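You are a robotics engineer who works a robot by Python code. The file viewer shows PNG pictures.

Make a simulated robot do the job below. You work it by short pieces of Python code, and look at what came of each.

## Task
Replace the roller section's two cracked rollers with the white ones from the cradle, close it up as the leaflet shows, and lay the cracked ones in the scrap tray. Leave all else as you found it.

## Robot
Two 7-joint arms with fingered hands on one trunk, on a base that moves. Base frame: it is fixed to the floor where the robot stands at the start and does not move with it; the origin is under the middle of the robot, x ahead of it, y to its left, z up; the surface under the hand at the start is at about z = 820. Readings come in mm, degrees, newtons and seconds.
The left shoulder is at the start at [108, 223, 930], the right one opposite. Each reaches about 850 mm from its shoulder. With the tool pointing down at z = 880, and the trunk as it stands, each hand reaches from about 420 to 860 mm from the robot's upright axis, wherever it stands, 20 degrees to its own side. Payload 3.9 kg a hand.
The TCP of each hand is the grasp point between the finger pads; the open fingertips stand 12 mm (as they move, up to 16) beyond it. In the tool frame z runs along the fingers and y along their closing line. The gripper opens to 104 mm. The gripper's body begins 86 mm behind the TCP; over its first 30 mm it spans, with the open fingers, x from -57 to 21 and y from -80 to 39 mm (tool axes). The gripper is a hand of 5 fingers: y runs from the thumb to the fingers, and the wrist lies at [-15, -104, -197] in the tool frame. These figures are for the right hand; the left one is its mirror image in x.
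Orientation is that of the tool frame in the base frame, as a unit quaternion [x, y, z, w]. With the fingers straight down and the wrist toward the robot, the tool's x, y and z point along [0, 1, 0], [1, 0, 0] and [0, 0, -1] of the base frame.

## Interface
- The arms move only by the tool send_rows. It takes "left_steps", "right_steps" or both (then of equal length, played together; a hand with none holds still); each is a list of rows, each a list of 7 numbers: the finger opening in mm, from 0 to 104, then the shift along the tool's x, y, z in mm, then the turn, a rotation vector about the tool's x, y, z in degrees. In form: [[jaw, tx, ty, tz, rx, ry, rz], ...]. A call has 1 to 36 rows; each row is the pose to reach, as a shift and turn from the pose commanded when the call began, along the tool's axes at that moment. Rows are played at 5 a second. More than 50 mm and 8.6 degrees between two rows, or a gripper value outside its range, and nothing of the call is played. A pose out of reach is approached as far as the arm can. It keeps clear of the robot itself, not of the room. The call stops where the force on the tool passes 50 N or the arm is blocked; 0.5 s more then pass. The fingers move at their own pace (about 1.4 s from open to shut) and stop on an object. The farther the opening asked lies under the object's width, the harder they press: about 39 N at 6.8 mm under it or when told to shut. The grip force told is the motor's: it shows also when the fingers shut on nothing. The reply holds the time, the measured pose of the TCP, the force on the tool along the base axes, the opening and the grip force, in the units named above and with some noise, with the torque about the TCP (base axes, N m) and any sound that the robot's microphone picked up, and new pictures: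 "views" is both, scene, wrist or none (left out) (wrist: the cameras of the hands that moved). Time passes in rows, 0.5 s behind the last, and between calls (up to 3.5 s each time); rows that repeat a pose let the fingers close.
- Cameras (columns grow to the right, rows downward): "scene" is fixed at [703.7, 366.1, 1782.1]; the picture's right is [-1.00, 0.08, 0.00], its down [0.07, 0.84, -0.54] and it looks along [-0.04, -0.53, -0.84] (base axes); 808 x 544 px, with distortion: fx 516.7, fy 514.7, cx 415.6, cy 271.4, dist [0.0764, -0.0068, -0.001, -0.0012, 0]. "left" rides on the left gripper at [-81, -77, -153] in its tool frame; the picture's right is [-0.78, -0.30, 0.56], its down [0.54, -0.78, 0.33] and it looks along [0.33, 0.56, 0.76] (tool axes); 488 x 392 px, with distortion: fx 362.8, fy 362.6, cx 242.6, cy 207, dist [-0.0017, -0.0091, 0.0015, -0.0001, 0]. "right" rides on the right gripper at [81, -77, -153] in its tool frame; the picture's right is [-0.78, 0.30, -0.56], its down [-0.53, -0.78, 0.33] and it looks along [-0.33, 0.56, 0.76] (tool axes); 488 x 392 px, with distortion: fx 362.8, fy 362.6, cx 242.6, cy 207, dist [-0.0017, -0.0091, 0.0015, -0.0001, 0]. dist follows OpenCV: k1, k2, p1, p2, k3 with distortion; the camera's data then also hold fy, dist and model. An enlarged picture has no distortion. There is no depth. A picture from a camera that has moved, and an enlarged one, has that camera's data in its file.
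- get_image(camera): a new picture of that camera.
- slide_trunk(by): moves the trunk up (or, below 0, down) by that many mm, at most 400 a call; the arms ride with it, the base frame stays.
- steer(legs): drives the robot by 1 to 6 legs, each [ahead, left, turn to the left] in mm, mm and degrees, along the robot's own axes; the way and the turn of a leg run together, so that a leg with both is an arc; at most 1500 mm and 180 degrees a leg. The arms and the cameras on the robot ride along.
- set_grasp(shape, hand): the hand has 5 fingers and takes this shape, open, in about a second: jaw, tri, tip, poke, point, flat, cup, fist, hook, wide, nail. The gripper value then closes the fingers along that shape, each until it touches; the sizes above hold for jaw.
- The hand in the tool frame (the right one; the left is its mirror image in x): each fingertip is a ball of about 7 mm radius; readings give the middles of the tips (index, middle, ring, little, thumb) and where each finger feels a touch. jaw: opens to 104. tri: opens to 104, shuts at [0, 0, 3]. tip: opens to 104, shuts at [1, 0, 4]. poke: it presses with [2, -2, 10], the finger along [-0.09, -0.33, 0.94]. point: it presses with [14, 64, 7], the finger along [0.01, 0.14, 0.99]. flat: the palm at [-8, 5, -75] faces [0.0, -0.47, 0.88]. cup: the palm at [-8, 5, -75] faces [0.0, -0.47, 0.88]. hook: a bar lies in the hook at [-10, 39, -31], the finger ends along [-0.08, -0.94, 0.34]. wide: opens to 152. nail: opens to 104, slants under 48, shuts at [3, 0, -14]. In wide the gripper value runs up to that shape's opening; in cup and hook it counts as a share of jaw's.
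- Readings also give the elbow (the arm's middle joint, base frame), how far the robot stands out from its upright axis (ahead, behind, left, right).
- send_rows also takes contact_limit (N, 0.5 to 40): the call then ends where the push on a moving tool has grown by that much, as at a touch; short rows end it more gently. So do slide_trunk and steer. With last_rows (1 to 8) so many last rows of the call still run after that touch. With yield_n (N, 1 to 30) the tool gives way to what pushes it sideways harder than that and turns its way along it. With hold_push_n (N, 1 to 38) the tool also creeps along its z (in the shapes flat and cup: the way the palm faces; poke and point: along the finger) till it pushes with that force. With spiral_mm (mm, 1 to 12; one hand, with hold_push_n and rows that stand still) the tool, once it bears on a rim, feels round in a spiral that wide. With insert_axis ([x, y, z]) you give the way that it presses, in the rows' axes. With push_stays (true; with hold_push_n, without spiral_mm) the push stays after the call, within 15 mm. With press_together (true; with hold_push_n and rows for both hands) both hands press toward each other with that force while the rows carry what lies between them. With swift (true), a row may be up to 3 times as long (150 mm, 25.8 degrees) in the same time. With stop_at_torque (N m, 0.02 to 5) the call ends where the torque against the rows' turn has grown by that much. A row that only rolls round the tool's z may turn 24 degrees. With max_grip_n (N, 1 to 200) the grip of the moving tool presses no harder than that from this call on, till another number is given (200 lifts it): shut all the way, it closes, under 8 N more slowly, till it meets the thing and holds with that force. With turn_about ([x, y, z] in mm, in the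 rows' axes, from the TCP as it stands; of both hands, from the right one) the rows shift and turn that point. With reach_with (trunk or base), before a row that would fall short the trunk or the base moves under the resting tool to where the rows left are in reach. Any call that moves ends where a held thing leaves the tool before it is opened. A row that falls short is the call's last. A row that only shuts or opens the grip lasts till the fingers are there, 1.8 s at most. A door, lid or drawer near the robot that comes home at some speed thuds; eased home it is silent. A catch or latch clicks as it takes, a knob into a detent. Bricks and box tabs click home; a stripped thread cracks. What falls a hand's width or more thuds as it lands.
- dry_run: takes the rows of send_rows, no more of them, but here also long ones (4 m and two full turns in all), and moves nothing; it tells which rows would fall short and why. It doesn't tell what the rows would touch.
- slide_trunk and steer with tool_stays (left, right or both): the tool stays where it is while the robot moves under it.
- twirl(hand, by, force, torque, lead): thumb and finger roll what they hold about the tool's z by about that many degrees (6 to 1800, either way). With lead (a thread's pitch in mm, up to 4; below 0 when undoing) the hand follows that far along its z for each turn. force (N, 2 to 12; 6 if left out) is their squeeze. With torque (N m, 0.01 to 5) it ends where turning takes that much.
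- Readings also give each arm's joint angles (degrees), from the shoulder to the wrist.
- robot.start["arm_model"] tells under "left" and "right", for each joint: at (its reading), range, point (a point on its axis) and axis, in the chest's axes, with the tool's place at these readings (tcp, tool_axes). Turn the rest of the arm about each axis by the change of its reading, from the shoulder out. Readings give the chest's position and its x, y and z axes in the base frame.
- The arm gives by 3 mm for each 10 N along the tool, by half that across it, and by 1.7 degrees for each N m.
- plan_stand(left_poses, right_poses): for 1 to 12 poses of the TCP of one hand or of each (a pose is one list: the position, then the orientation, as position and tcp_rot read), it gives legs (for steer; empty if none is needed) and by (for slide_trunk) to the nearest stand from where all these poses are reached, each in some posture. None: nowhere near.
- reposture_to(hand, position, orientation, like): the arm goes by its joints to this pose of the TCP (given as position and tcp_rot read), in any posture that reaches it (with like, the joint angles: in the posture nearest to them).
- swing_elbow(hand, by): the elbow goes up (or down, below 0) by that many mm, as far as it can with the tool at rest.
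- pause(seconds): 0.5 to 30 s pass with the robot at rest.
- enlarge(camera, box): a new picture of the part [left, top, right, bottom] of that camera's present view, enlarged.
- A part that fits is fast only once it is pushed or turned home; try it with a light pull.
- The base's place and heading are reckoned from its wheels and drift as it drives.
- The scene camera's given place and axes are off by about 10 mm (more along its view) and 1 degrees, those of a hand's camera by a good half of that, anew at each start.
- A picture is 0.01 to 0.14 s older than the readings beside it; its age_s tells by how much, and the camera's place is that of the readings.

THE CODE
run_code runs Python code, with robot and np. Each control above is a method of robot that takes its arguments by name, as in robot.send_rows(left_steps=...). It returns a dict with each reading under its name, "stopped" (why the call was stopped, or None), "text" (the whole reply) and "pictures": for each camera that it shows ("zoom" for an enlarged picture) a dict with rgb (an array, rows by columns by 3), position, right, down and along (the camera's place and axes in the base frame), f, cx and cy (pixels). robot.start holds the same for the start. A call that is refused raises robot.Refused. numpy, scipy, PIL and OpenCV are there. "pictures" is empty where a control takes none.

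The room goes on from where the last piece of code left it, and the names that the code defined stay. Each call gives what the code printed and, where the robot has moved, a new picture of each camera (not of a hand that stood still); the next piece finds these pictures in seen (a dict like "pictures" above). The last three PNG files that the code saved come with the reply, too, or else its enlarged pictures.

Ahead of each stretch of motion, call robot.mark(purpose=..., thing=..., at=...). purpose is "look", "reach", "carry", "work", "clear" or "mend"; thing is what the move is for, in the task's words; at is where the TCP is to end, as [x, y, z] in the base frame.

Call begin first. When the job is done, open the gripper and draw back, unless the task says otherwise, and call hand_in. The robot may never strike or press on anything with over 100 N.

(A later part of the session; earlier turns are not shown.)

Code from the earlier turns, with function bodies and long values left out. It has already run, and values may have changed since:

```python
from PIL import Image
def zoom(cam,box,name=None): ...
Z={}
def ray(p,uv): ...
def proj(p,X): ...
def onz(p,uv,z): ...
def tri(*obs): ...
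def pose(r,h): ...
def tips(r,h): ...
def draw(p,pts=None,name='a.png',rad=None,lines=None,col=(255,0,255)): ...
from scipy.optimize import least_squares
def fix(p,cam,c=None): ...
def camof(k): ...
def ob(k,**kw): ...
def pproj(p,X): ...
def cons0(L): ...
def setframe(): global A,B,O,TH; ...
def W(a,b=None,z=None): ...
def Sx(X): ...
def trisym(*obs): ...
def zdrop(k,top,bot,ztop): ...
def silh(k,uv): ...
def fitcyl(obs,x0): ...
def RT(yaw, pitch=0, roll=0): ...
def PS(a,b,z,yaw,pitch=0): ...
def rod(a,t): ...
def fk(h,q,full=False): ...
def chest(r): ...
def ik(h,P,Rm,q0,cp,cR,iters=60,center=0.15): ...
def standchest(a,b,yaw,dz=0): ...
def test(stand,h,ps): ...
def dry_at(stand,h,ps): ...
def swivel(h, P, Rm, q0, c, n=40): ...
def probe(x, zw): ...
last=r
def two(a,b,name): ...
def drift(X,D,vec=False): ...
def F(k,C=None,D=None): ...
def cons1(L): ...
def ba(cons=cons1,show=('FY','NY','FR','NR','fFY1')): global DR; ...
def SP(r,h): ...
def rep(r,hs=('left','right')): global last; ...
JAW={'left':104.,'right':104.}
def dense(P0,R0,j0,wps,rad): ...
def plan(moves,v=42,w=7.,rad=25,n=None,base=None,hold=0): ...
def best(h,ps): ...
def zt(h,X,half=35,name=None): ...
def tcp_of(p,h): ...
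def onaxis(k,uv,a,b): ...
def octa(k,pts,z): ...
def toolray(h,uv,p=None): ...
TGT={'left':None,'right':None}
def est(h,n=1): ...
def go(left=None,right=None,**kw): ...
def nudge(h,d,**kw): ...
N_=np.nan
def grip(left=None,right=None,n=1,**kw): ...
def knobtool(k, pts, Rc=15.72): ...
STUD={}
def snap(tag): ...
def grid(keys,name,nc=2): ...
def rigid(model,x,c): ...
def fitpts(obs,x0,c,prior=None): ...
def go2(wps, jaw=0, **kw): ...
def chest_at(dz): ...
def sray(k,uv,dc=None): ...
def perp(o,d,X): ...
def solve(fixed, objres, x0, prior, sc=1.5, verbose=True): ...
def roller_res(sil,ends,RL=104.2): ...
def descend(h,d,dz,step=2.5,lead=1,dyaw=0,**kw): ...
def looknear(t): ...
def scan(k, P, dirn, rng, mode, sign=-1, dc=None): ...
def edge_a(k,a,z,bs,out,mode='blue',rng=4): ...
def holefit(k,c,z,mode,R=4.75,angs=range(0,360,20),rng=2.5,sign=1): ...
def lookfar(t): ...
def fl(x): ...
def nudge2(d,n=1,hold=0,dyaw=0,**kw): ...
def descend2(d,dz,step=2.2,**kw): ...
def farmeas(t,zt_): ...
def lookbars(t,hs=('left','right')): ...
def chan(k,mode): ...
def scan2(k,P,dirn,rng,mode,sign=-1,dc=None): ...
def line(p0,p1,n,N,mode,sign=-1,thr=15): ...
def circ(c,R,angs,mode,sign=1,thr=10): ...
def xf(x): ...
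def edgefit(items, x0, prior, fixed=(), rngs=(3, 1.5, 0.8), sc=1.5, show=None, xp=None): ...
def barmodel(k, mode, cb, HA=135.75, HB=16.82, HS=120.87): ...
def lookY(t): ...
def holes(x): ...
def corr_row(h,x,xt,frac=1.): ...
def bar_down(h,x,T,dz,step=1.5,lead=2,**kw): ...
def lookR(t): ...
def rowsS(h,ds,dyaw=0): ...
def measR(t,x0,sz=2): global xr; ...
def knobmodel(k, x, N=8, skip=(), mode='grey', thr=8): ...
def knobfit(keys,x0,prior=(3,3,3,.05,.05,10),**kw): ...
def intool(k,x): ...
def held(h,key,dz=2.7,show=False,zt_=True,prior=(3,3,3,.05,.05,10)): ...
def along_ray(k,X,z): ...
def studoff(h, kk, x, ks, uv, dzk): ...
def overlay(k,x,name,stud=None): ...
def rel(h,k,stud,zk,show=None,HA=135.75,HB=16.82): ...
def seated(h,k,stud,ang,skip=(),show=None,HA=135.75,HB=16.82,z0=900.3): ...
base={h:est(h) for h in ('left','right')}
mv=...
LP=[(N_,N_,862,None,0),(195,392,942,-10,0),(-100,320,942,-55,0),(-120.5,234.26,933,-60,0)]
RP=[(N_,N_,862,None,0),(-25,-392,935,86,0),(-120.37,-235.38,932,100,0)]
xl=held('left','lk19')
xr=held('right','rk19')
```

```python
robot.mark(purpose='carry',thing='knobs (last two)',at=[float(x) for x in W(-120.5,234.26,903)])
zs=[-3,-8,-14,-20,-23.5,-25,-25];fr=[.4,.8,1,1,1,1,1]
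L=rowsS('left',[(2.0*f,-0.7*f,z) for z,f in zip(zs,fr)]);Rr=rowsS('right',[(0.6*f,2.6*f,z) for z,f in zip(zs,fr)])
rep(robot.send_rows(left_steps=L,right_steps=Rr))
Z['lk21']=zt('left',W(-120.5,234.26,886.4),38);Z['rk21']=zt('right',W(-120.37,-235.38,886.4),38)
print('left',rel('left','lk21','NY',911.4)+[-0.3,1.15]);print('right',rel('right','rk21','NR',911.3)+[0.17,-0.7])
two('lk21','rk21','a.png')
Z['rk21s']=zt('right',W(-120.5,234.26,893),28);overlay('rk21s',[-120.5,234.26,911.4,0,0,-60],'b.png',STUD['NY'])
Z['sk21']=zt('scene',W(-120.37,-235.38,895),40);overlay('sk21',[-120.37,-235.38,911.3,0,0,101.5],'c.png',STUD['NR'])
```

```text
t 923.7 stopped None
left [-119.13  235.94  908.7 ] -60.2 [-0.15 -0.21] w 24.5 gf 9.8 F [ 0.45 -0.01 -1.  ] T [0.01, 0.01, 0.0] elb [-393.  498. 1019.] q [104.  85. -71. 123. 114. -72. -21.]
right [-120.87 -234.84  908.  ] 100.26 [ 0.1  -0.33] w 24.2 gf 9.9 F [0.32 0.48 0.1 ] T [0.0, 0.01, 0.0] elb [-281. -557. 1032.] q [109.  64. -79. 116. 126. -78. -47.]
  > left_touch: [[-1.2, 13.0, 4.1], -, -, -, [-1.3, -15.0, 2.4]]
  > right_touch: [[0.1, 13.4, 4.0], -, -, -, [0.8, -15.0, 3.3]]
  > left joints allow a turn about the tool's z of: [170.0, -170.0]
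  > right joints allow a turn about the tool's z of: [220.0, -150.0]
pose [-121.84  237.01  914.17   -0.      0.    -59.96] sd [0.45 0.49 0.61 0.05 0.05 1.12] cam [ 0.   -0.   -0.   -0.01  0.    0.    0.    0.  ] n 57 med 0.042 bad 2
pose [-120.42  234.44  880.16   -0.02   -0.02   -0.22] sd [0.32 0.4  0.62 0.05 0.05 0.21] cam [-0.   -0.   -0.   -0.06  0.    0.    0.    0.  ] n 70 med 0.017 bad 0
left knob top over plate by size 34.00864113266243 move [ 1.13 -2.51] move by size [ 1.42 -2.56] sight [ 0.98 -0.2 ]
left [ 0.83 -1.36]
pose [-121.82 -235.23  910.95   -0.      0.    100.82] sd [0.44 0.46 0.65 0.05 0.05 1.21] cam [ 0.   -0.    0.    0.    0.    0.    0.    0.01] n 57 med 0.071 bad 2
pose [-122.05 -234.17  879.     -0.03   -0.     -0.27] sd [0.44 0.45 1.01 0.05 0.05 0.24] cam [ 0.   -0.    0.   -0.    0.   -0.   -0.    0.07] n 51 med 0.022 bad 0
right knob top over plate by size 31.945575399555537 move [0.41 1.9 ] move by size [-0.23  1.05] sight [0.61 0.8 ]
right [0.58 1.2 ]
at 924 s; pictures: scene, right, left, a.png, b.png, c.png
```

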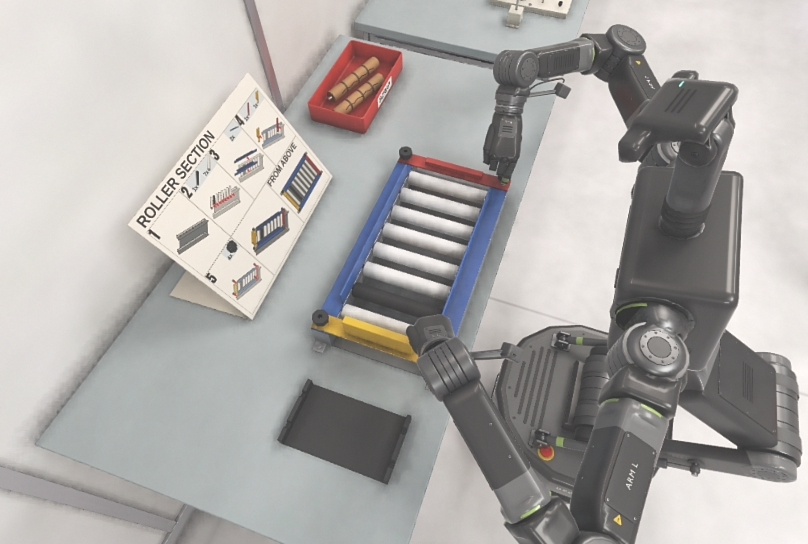

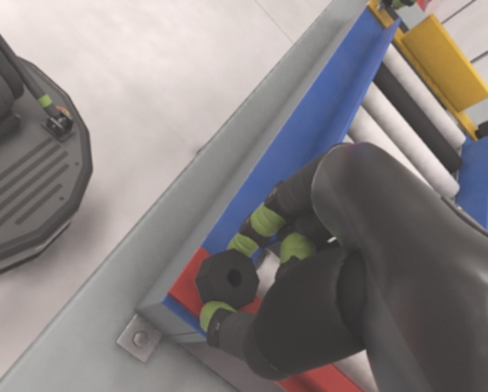

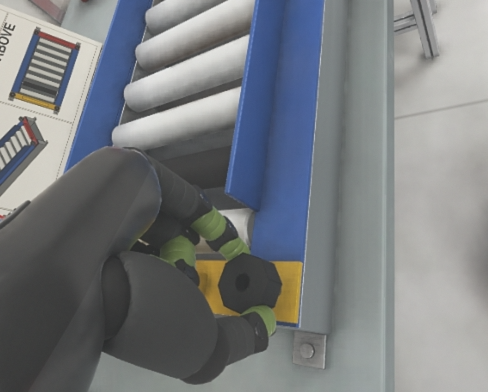

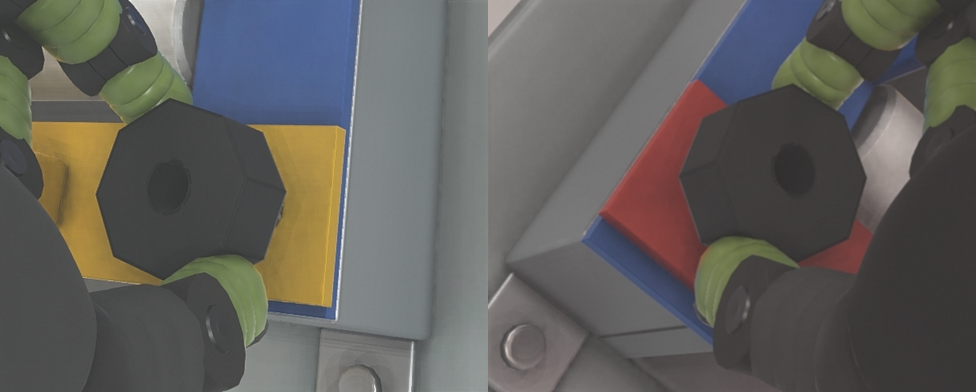

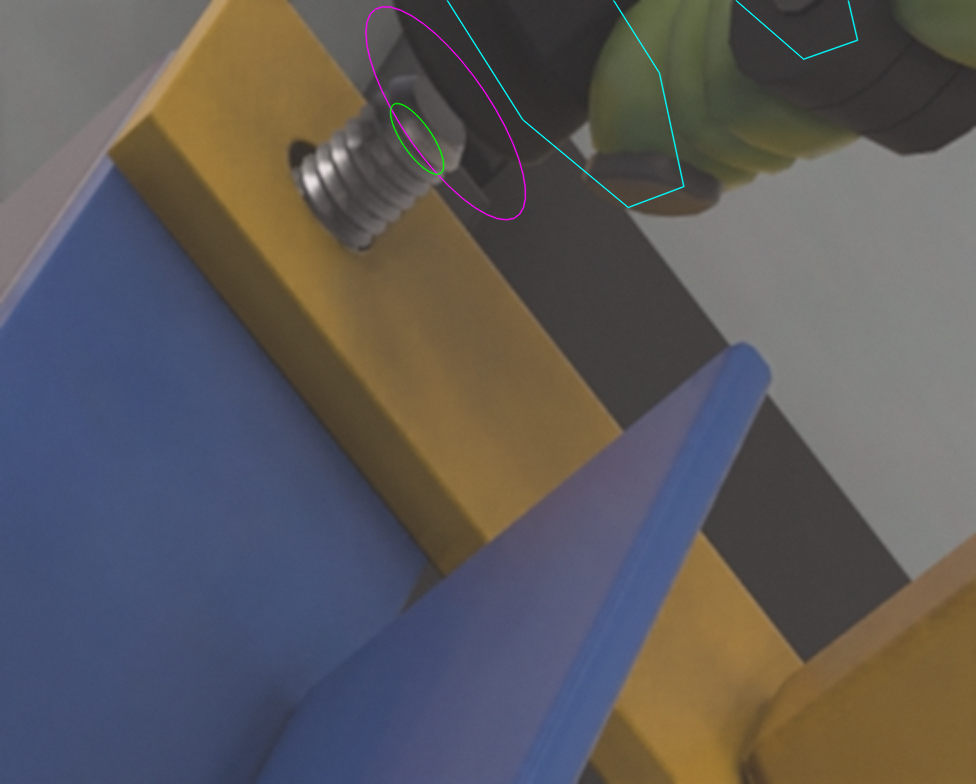

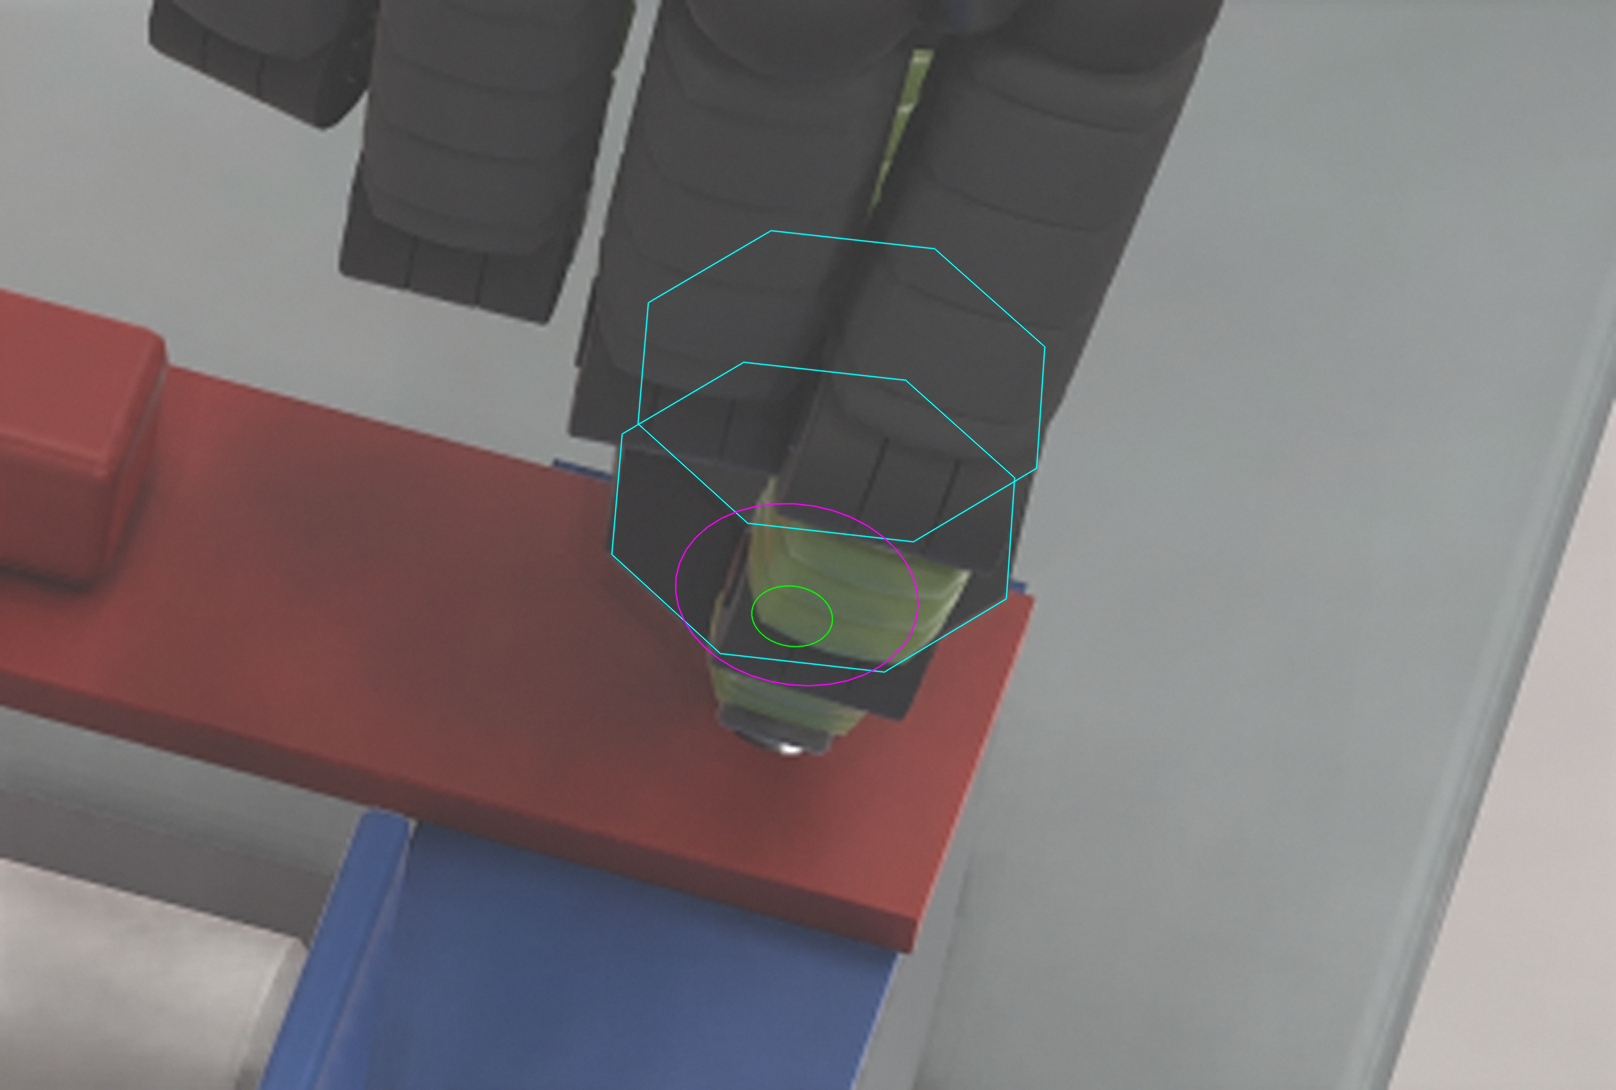

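```python
zs=[0,-0.5,-1.5,-2.5,-3.5,-4.5,-5.5,-6.5,-7.5]
L=rowsS('left',[(1.05,-1.35,z) for z in zs]);Rr=rowsS('right',[(0.25,0.75,z) for z in zs])
rep(robot.send_rows(left_steps=L,right_steps=Rr,contact_limit=2.5))
Z['rk22s']=zt('right',W(-120.5,234.26,885),28);overlay('rk22s',[-120.5,234.26,905.4,0,0,-60],'b.png',STUD['NY'])
Z['sk22']=zt('scene',W(-120.37,-235.38,895),40);overlay('sk22',[-120.37,-235.38,905.4,0,0,101.5],'c.png',STUD['NR'])
```

```text
t 926.1 stopped stopped in row 9 (right hand): the force on the tool changed by as much as was asked; the commanded pose now lies on the row's line, as far along as the tool got
left [-116.46  235.2   904.9 ] -60.2 [-0.15 -0.21] w 24.5 gf 10.6 F [-0.45  0.01 -0.5 ] T [0.0, 0.01, -0.01] elb [-393.  498. 1019.] q [103.  85. -72. 123. 114. -71. -22.]
right [-119.73 -233.75  901.8 ] 100.26 [ 0.1  -0.33] w 23.9 gf 9.5 F [ 0.3  -0.41  1.7 ] T [-0.01, 0.0, 0.0] elb [-279. -557. 1029.] q [108.  64. -79. 116. 126. -78. -47.]
  > left_touch: [[-1.1, 13.8, 4.2], -, -, -, [-1.1, -16.5, 2.2]]
  > right_touch: [[0.3, 13.5, 3.4], -, -, -, [-0.1, -16.5, 3.2]]
  > left joints allow a turn about the tool's z of: [170.0, -180.0]
  > right joints allow a turn about the tool's z of: [90.0, -150.0]
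  > stopped in row 9 (right hand): the force on the tool changed by as much as was asked; the commanded pose now lies on the row's line, as far along as the tool got
at 926 s; pictures: scene, right, left, b.png, c.png
```

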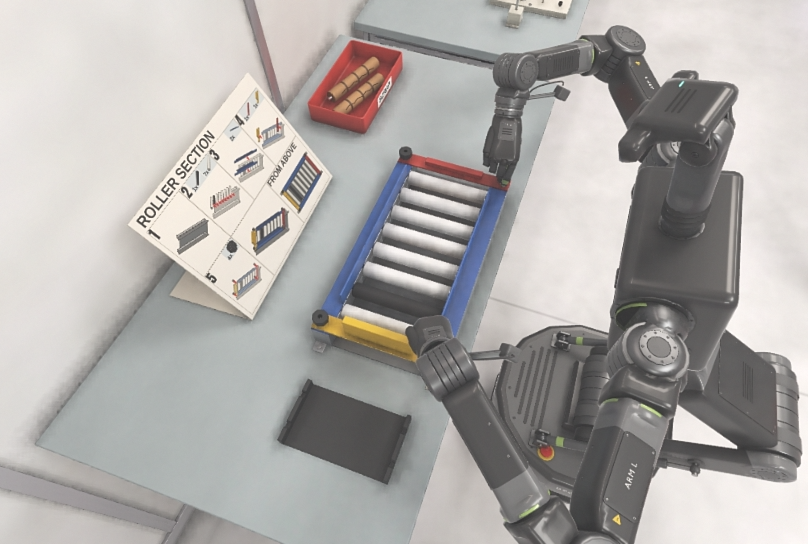

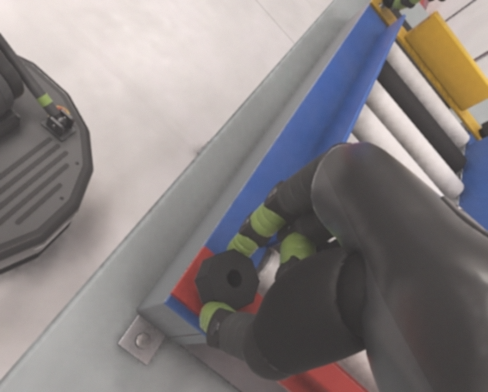

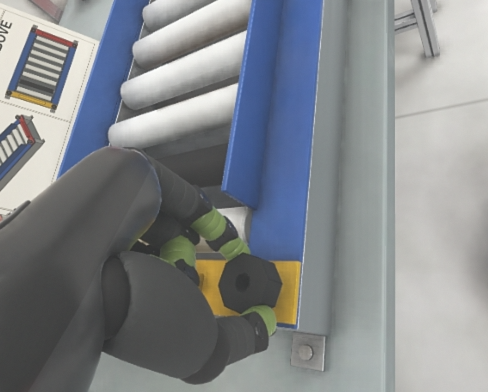

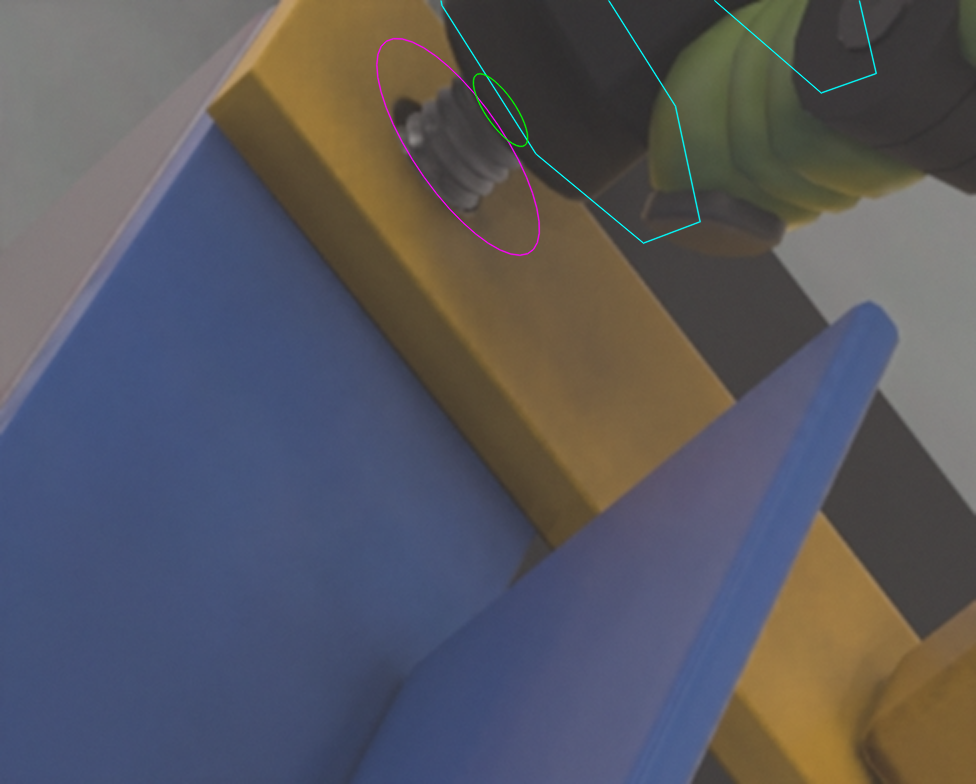

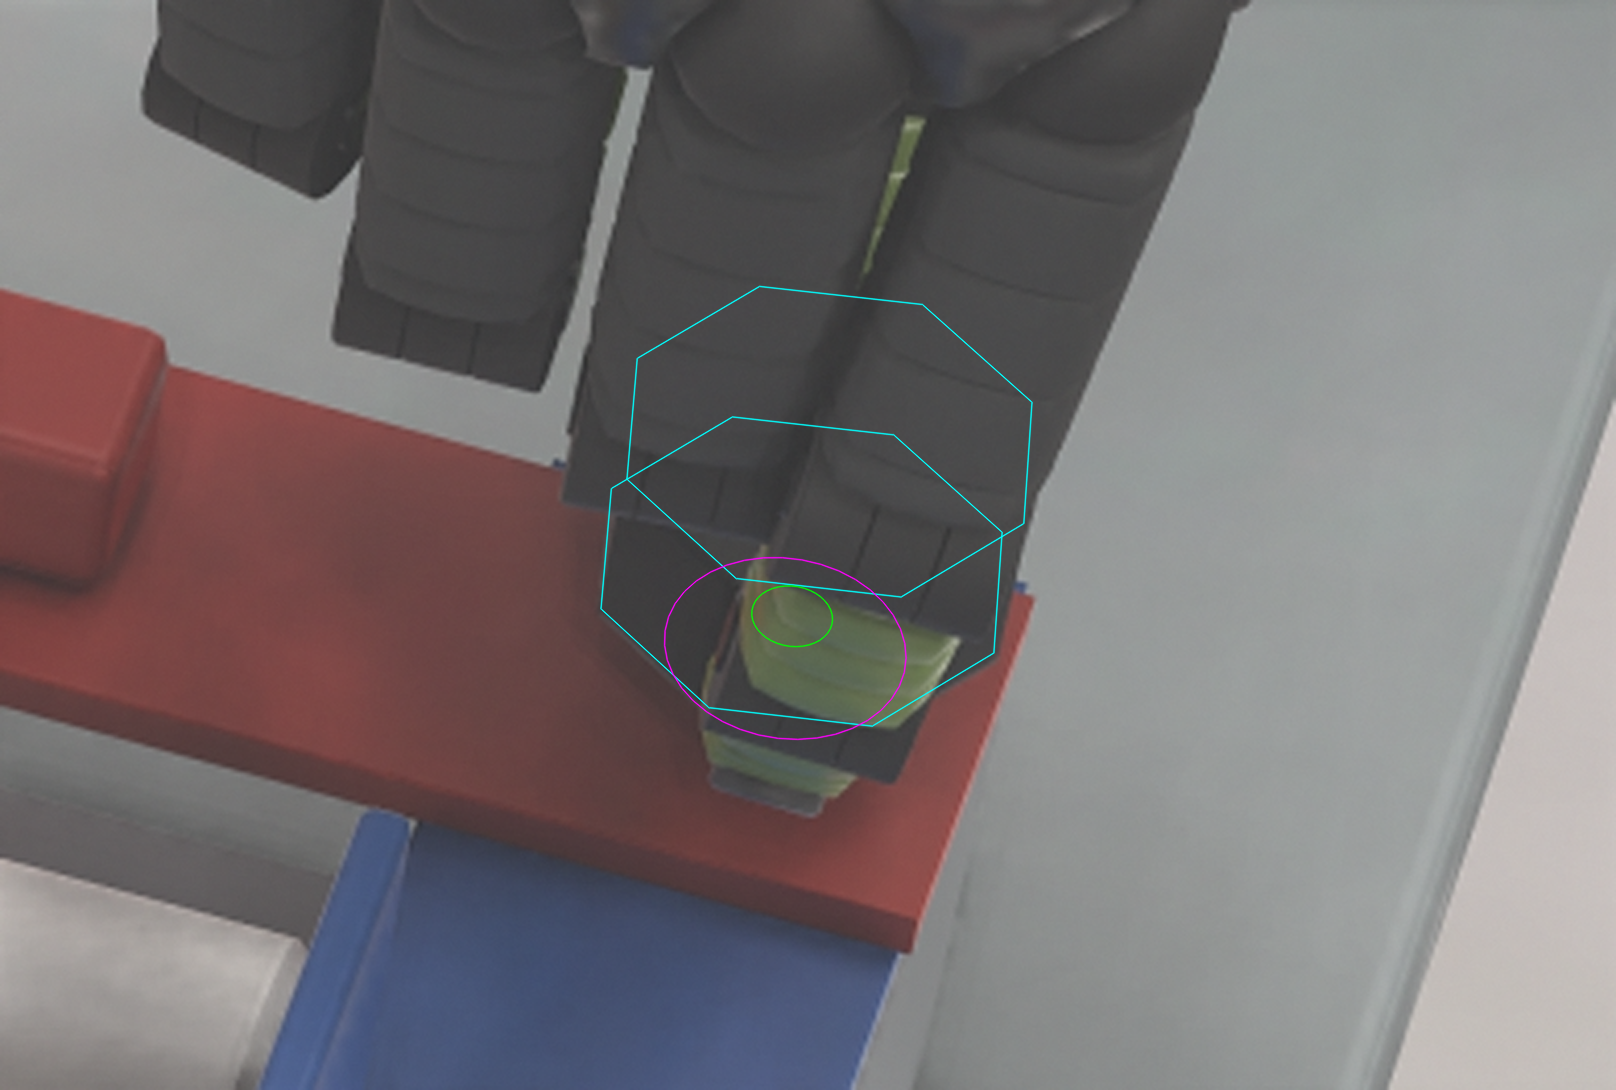

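```python
rep(robot.send_rows(left_steps=rowsS('left',[(0,0,-z) for z in (1,2,3,4,5,6)]),contact_limit=2.5))
Z['rk23s']=zt('right',W(-120.5,234.26,885),28);overlay('rk23s',[-120.5,234.26,905.4,0,0,-60],'b.png',STUD['NY'])
Z['lk23']=zt('left',W(-120.5,234.26,886.4),38);print('left',rel('left','lk23','NY',905.4,'a.png')+[-0.3,1.15])
```

```text
t 927.5 stopped stopped in row 4 (left hand): the force on the tool changed by as much as was asked; the commanded pose now lies on the row's line, as far along as the tool got
left [-116.12  234.48  902.6 ] -60.2 [-0.15 -0.21] w 23.1 gf 10.2 F [-0.14 -0.4   1.2 ] T [0.04, -0.01, -0.01] elb [-393.  502. 1017.] q [103.  85. -72. 123. 114. -71. -22.]
right [-119.78 -233.89  901.9 ] 100.26 [-0.   -0.36] w 22.9 gf 9.9 F [0.5  0.35 1.3 ] T [0.0, 0.02, -0.02] elb [-279. -557. 1029.] q [108.  64. -79. 116. 126. -78. -47.]
  > left_touch: [[-0.7, 14.1, 4.2], -, -, -, [-0.8, -16.8, 2.9]]
  > right_touch: [[1.5, 14.1, 4.0], -, -, -, [-0.7, -16.0, 3.5]]
  > left joints allow a turn about the tool's z of: [170.0, -180.0]
  > stopped in row 4 (left hand): the force on the tool changed by as much as was asked; the commanded pose now lies on the row's line, as far along as the tool got
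pose [-121.4   235.09  906.57   -0.      0.    -59.59] sd [0.43 0.49 0.61 0.05 0.05 1.14] cam [ 0.   -0.   -0.   -0.01  0.    0.    0.    0.  ] n 57 med 0.059 bad 1
pose [-121.25  233.97  879.72   -0.02   -0.02   -0.19] sd [0.36 0.4  0.67 0.05 0.05 0.21] cam [ 0.    0.   -0.   -0.07  0.    0.    0.    0.  ] n 66 med 0.016 bad 3
left knob top over plate by size 26.853782721119387 move [ 0.67 -1.23] move by size [ 0.15 -1.12] sight [ 0.98 -0.2 ]
left [ 0.37 -0.08]
at 927 s; pictures: scene, b.png, fit.png, a.png
```

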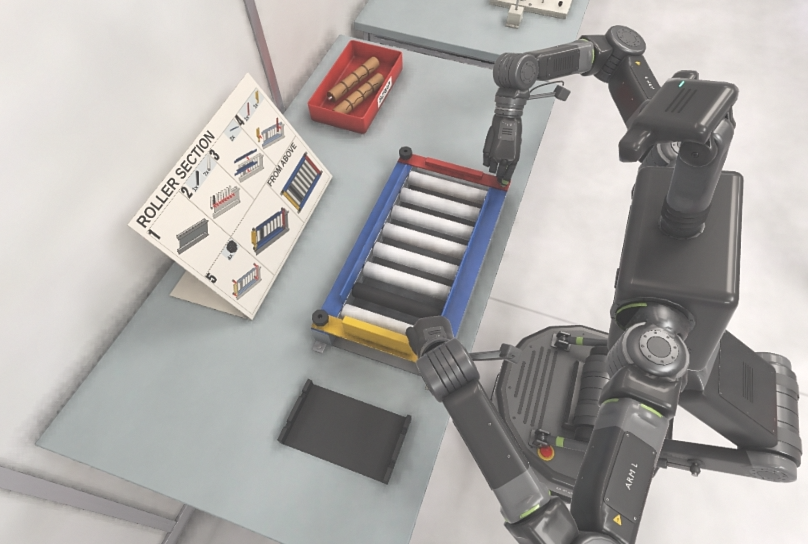

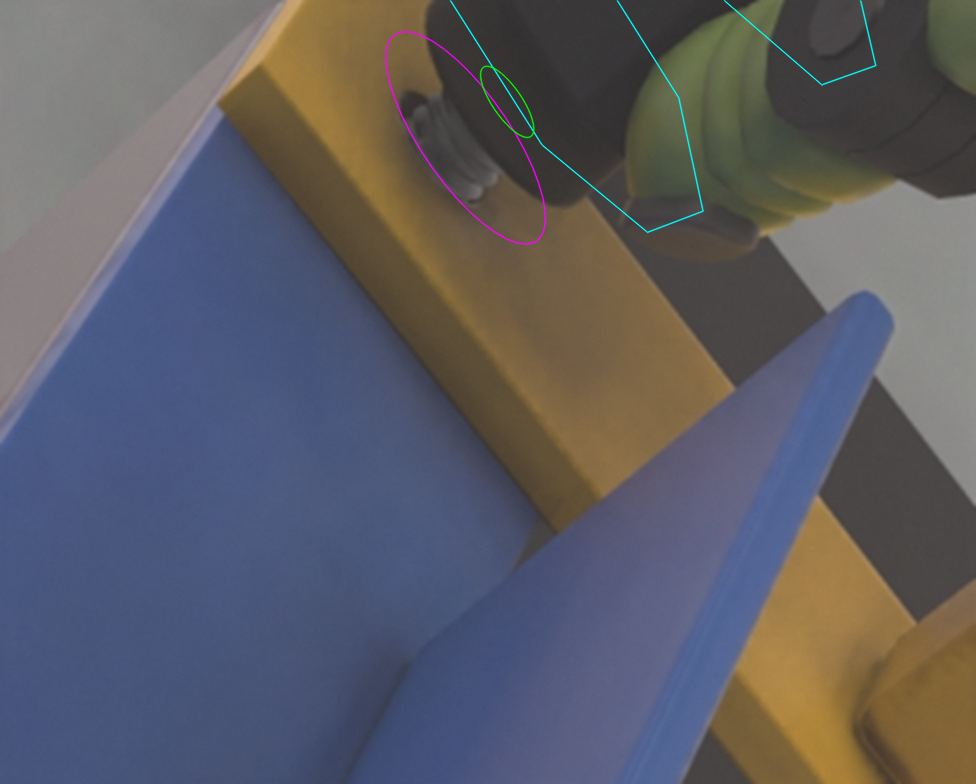

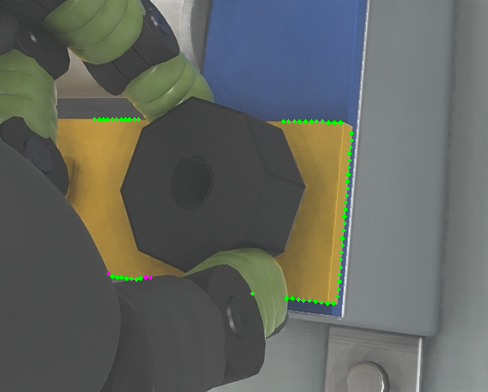

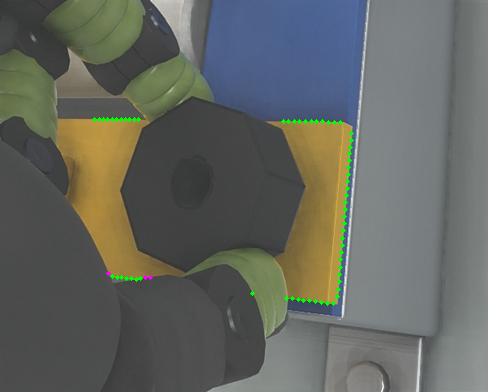

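```python
robot.mark(purpose='work',thing='knob (near, yellow bar)',at=[float(x) for x in W(-120.5,234.26,898)])
r=rep(robot.twirl(hand='left',by=1120,force=10,torque=0.15,lead=1.25))
Z['rk24s']=zt('right',W(-120.5,234.26,885),28);overlay('rk24s',[-120.5,234.26,900.3,0,0,-60],'b.png',STUD['NY'])
Z['lk24']=zt('left',W(-120.5,234.26,892),40);Image.fromarray(Z['lk24']['rgb']).save('a.png')
def seated_any(h,k,stud,show=None):
    St=np.array([*STUD[stud][:2],900.3]);best=None
    for ang in range(0,45,5):
        x0=np.array([*St,0,0,ang]);Rm,t=xf(x0);ds=[]
        for P,T,Nn,mode,sign,thr in knobmodel(k,x0,N=6):
            s=scan2(k,Rm@P+t,Rm@Nn,3.5,mode,sign)
            if s and s[1]>5:
                o,d=sray(k,s[0]);n=np.cross(d,Rm@T);n/=np.linalg.norm(n);ds.append(np.append(n,(Rm@P+t-o)@n))
        ds=np.array(ds);f=least_squares(lambda v:np.append(ds[:,:3]@v+ds[:,3],v/20),np.zeros(3),loss='soft_l1',f_scale=.2)
        if best is None or f.cost/len(ds)<best[0]: best=(f.cost/len(ds),ang)
    return seated(h,k,stud,best[1],show=show)
xk,xb=seated_any('left','lk24','NY','c.png');print(intool('lk24',xk))
```

```text
t 996.4 stopped the twist at the wrist rose to the torque asked for
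left [-119.74  238.41  899.  ] -60.78 [ 0.05 -0.1 ] w 46.5 gf 0.1 F [ 0.12 -0.49  0.  ] T [0.0, -0.01, 0.04] elb [-400.  500. 1020.] q [101.  86. -71. 123. 114. -71. -24.]
right [-119.24 -234.08  901.9 ] 100.26 [ 0.1  -0.33] w 22.1 gf 9.7 F [ 0.72 -1.76 -0.7 ] T [0.02, -0.01, 0.01] elb [-279. -557. 1029.] q [108.  65. -79. 116. 126. -78. -47.]
  > right_touch: [[1.4, 14.6, 4.5], -, -, -, [0.6, -15.5, 2.7]]
  > fingers rolled: 1108.0
  > strokes: 30
  > stopped: the twist at the wrist rose to the torque asked for
pose [-120.89  235.42  900.78    0.      0.     31.54] sd [0.37 0.49 0.5  0.05 0.05 1.03] cam [ 0.   -0.   -0.   -0.01  0.    0.    0.    0.  ] n 80 med 0.083 bad 0
pose [-120.77  234.35  878.85   -0.02   -0.02   -0.09] sd [0.3  0.39 0.51 0.05 0.05 0.21] cam [ 0.   -0.   -0.   -0.14  0.    0.    0.    0.  ] n 94 med 0.018 bad 1
top over plate: on axis 21.41 by size 21.93 off axis [0.25 0.98] angle 31.5
(array([-2.74,  2.64, -3.57]), array([0.06, 0.03]), array([-119.78,  239.07,  897.21]))
at 996 s; pictures: scene, left, a.png, c.png, fit.png
```

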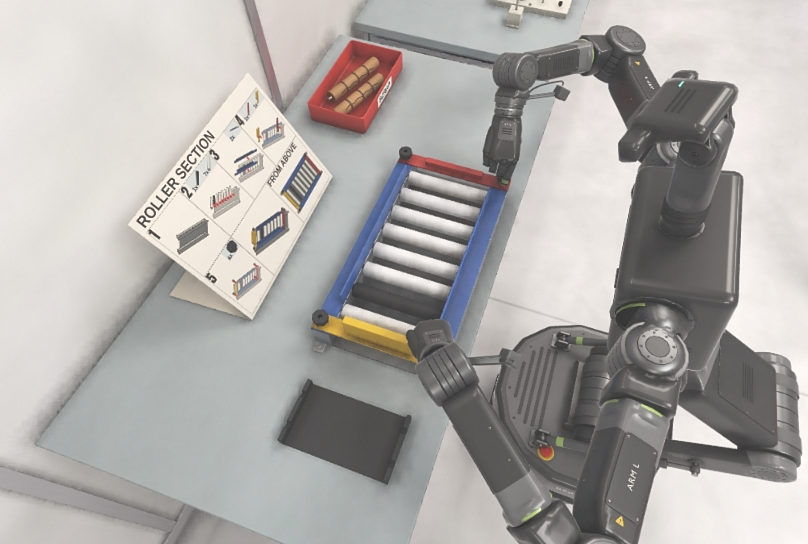

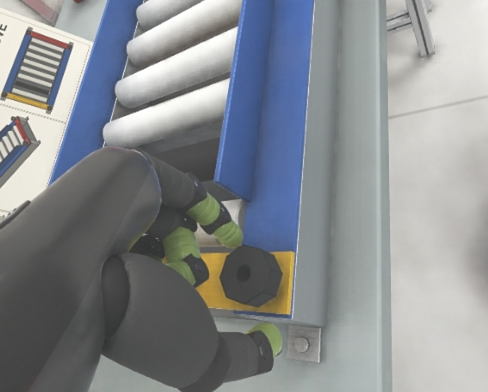

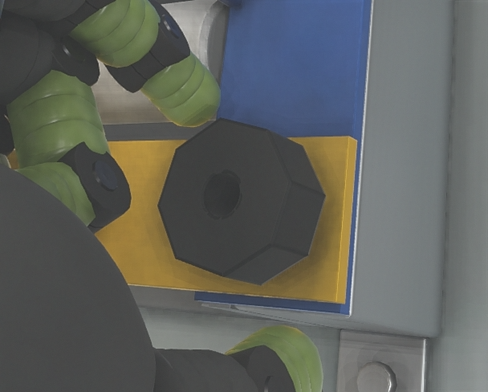

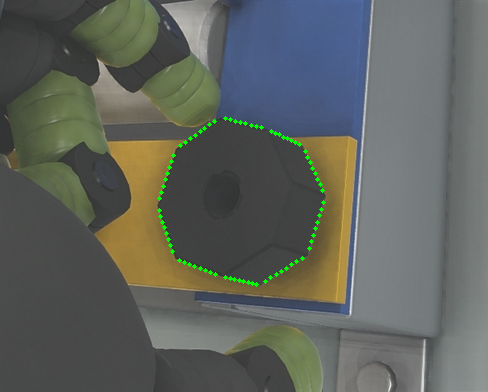

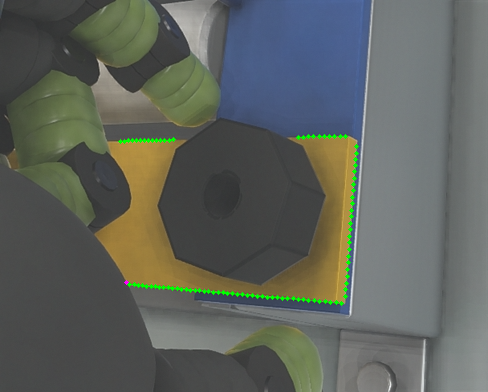

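```python
rep(robot.send_rows(left_steps=[[41,-1.5,2.0,0.5,0,0,-1],[38,-2.4,3.4,0.8,0,0,-2],[0,-2.4,3.4,0.8,0,0,-2]],max_grip_n=30),('left',));JAW['left']=0;TGT['left']=None
print(last['left_fingertips'])
tc=last['left_touch'];print(tc)
ft=np.array(last['left_fingertips']);ok=last['left_grip_width']>20 and abs(ft[0,0])<3 and abs(ft[4,0])<3
if ok:
    t0=last['left_wrist_torque'][2]
    rep(robot.send_rows(left_steps=[[0,0,0,0,0,0,3.5*(i+1)] for i in range(24)],stop_at_torque=float(np.clip(0.52-t0,.4,.58))),('left',))
    print(last['left_fingertips'])
Z['lk25']=zt('left',W(-120.5,234.26,892),40)
xk,xb=seated_any('left','lk25','NY','c.png');print(intool('lk25',xk))
```

```text
t 998.9 stopped None
left [-118.68  236.15  898.4 ] -59.17 [-0.09 -0.31] w 22.0 gf 30.1 F [ 0.3  -0.41 -0.3 ] T [-0.04, 0.02, -0.02] elb [-401.  505. 1015.] q [101.  86. -71. 124. 113. -70. -21.]
  > left_touch: [[-0.2, 15.1, 3.7], -, -, -, [0.3, -13.5, 1.6]]
  > right_touch: [[1.7, 13.7, 4.6], -, -, -, [1.0, -15.1, 3.4]]
  > left joints allow a turn about the tool's z of: [170.0, -180.0]
[[0.1, 18.7, 4.5], [9.4, -4.6, -54.8], [24.8, -6.6, -61.7], [36.2, -6.7, -67.3], [0.1, -18.8, 1.8]]
[[-0.2, 15.1, 3.7], None, None, None, [0.3, -13.5, 1.6]]
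t 1004.8 stopped stopped in row 14 (left hand): the torque grew by the amount asked; the commanded pose is now the measured one
left [-117.86  234.88  897.7 ] -101.15 [ 0.36 -0.07] w 21.6 gf 29.8 F [ 0.97 -0.65 -0.2 ] T [-0.05, 0.01, 0.46] elb [-334.  487. 1011.] q [100.  74. -71. 109. 128. -89. -62.]
  > left_touch: [[-0.2, 16.0, 3.7], -, -, -, [-2.2, -13.3, 2.2]]
  > right_touch: [[1.4, 14.4, 4.1], -, -, -, [1.1, -14.9, 2.6]]
  > left joints allow a turn about the tool's z of: [130.0, -210.0]
  > stopped in row 14 (left hand): the torque grew by the amount asked; the commanded pose is now the measured one
[[0.1, 18.7, 4.5], [8.6, -2.1, -58.3], [25.0, -4.7, -66.3], [36.7, -4.9, -71.7], [-3.1, -17.9, 1.7]]
pose [-119.83  235.71  901.96    0.      0.      2.94] sd [0.46 0.46 0.58 0.05 0.05 1.13] cam [-0.   -0.   -0.   -0.02  0.    0.    0.    0.  ] n 66 med 0.067 bad 2
pose [-119.58  234.87  879.94   -0.02   -0.02   -0.31] sd [0.46 0.46 0.89 0.05 0.05 0.23] cam [-0.   -0.   -0.   -0.01  0.    0.    0.    0.  ] n 50 med 0.019 bad 0
top over plate: on axis 20.9 by size 22.02 off axis [0.25 0.19] angle 2.9
(array([-1.3 ,  0.14, -4.23]), array([0.36, 0.02]), array([-118.5 ,  235.59,  897.74]))
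at 1005 s; pictures: scene, left, c.png, fit.png
```

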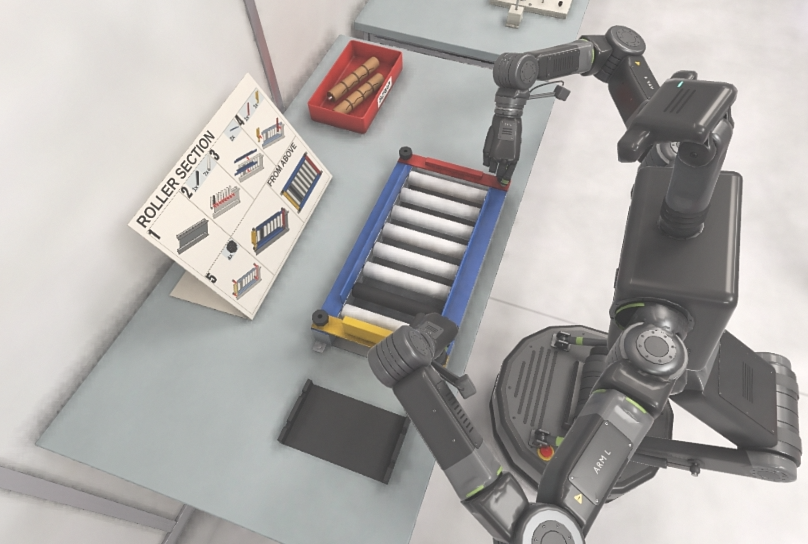

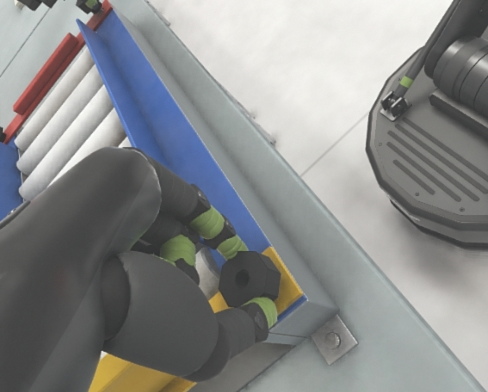

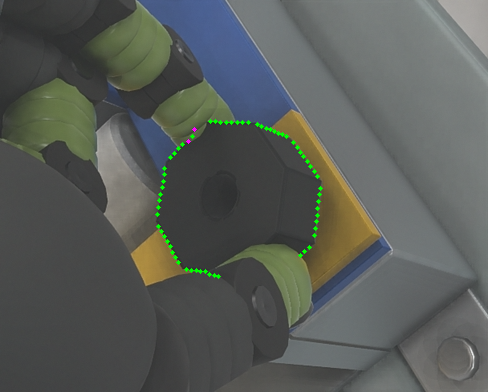

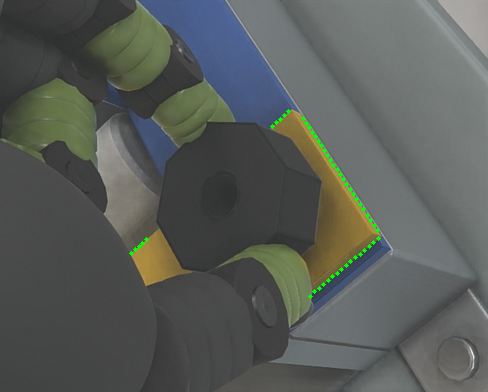

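```python
robot.mark(purpose='clear',thing='knob (near, yellow bar)',at=[float(x) for x in W(-140,340,1000)])
grip(left=42)
go(left=[(N_,N_,945,None,46),(-140,340,1000,-80,70)],v=30,w=7,rad=25)
robot.mark(purpose='work',thing='knob (near, red bar)',at=[float(x) for x in W(-120.37,-235.38,898)])
r=rep(robot.twirl(hand='right',by=1080,force=10,torque=0.15,lead=1.25))
Z['rk26']=zt('right',W(-120.37,-235.38,892),40)
xk,xb=seated_any('right','rk26','NR','c.png');print(intool('rk26',xk))
```

```text
t 1006.3 stopped None
left [-117.95  234.61  897.5 ] -101.88 [ 0.24 -0.09] w 41.9 gf 0.0 F [-0.31 -0.04  0.4 ] T [-0.04, 0.0, -0.01] elb [-333.  486. 1012.] q [100.  74. -71. 109. 128. -89. -62.]
  > left_mean force: [0.52, 0.18, 0.23]
  > right_mean force: [0.32, -0.97, 0.19]
  > right_touch: [[0.1, 13.5, 4.2], -, -, -, [1.7, -15.1, 3.0]]
  > left joints allow a turn about the tool's z of: [130.0, -210.0]
t 1008.3 stopped None
left [-139.38  342.35 1000.7 ] -79.96 [0.15 0.29] w 70.5 gf 0.2 F [-0.63 -0.07 -0.4 ] T [0.03, 0.0, 0.05] elb [-390.  500. 1027.] q [ 109.   84.  -61.   98.  130. -103.  -49.]
  > right_touch: [[0.8, 14.0, 3.8], -, -, -, [0.9, -15.2, 2.9]]
  > left joints allow a turn about the tool's z of: [30.0, -110.0]
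t 1057.9 stopped None
left [-139.47  342.3  1001.6 ] -79.96 [0.18 0.18] w 70.5 gf 0.1 F [ 0.17 -0.36  0.  ] T [-0.01, -0.01, 0.01] elb [-390.  501. 1026.] q [ 109.   84.  -61.   98.  130. -103.  -49.]
right [-120.86 -234.17  898.8 ] 100.26 [ 0.1  -0.33] w 31.9 gf 0.1 F [ 0.08 -0.4   0.2 ] T [0.0, 0.0, 0.03] elb [-281. -555. 1028.] q [108.  65. -79. 116. 126. -77. -47.]
  > fingers rolled: 1079.0
  > strokes: 25
pose [-121.19 -234.55  899.94   -0.      0.     34.82] sd [0.44 0.46 0.63 0.05 0.05 1.32] cam [ 0.   -0.   -0.   -0.    0.   -0.    0.   -0.02] n 66 med 0.082 bad 10
pose [-121.52 -234.65  878.64   -0.03   -0.     -0.3 ] sd [0.45 0.43 0.94 0.05 0.05 0.24] cam [ 0.  -0.  -0.  -0.   0.  -0.  -0.   0.1] n 50 med 0.024 bad 0
top over plate: on axis 21.71 by size 21.3 off axis [ 0.16 -0.12] angle 34.8
(array([ 0.75, -2.47, -1.97]), array([-0.16, -0.35]), array([-120.88, -232.  ,  897.96]))
at 1058 s; pictures: scene, right, left, c.png, fit.png
```

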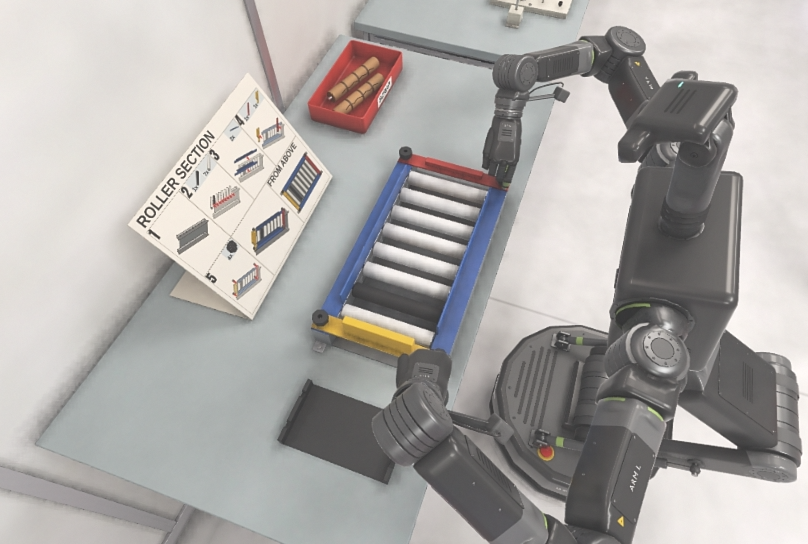

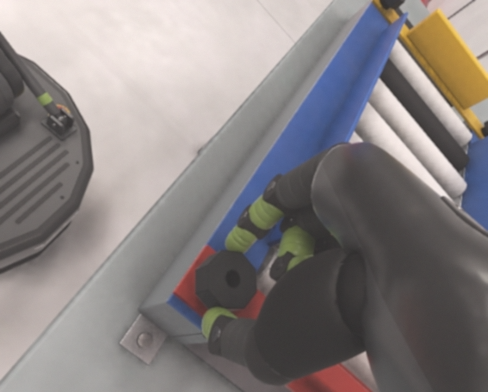

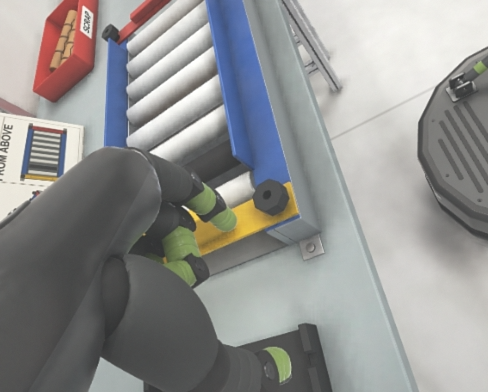

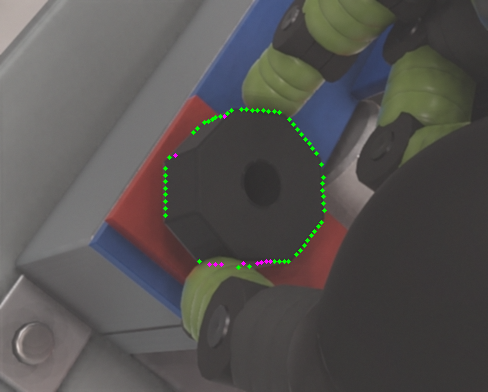

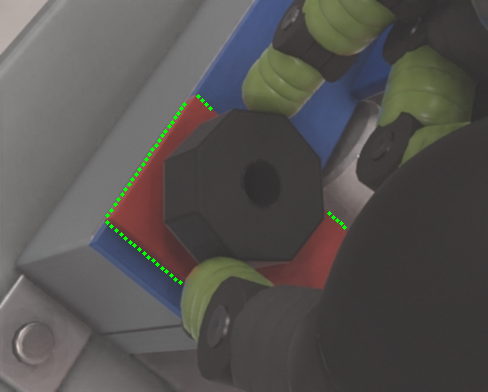

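```python
rep(robot.send_rows(right_steps=[[40,0,0,0.2,0,0,-4],[41,0.1,-0.1,0.5,0,0,-12],[41,0.2,-0.2,0.8,0,0,-20],[39,0.2,-0.2,0.9,0,0,-24.5],[0,0.2,-0.2,0.9,0,0,-24.5]],max_grip_n=30),('right',));JAW['right']=0;TGT['right']=None
print(last['right_fingertips'])
ft=np.array(last['right_fingertips']);ok=last['right_grip_width']>20 and abs(ft[0,0])<3 and abs(ft[4,0])<3
if ok:
    t0=last['right_wrist_torque'][2]
    rep(robot.send_rows(right_steps=[[0,0,0,4*(i+1)*1.25/360,0,0,4*(i+1)] for i in range(28)],stop_at_torque=float(np.clip(0.54-t0,.4,.6))),('right',))
    print(last['right_fingertips'])
Z['rk27']=zt('right',W(-120.37,-235.38,892),40)
xk,xb=seated_any('right','rk27','NR','c.png');print(intool('rk27',xk))
```

```text
t 1060.2 stopped None
right [-120.78 -232.7   897.3 ] 124.85 [ 0.07 -0.36] w 24.2 gf 29.8 F [-0.66 -1.42 -0.5 ] T [0.04, 0.06, 0.03] elb [-243. -532. 1022.] q [105.  57. -77. 109. 131. -90. -67.]
  > right_touch: [[0.1, 14.4, 3.7], -, -, -, [0.6, -15.1, 1.9]]
  > right joints allow a turn about the tool's z of: [110.0, -120.0]
[[1.1, 17.9, 4.7], [-7.6, -4.2, -49.9], [-25.0, -6.8, -58.5], [-36.0, -7.7, -65.5], [0.2, -19.9, 2.1]]
t 1066.3 stopped None
right [-119.85 -233.48  897.2 ] 12.87 [ 0.05 -0.15] w 19.3 gf 29.6 F [-1.65 -1.66 -0.6 ] T [0.02, -0.03, 0.06] elb [-296. -563. 1050.] q [117.  67. -83. 144.  76. -82.  66.]
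  > right_touch: [[0.6, 14.3, 3.0], -, -, -, [-0.8, -15.9, 1.8]]
  > right joints allow a turn about the tool's z of: [0.0, -230.0]
[[0.5, 15.6, 2.9], [-9.2, -3.4, -59.0], [-24.9, -4.3, -66.3], [-36.4, -4.8, -69.7], [-0.9, -17.3, 2.0]]
pose [-120.69 -234.23  900.04   -0.      0.     15.07] sd [0.57 0.5  0.76 0.05 0.05 1.25] cam [-0.   -0.    0.   -0.    0.   -0.    0.   -0.01] n 60 med 0.099 bad 6
pose [-119.76 -233.9   876.99   -0.03   -0.     -0.58] sd [0.46 0.37 0.85 0.05 0.05 0.24] cam [-0.   -0.   -0.   -0.   -0.   -0.    0.    0.29] n 83 med 0.046 bad 0
top over plate: on axis 22.22 by size 23.05 off axis [-0.46 -0.66] angle 15.1
(array([ 0.5, -2.9, -3.7]), array([-0.3 ,  0.25]), array([-117.74, -234.09,  896.35]))
at 1066 s; pictures: scene, right, c.png, fit.png
```

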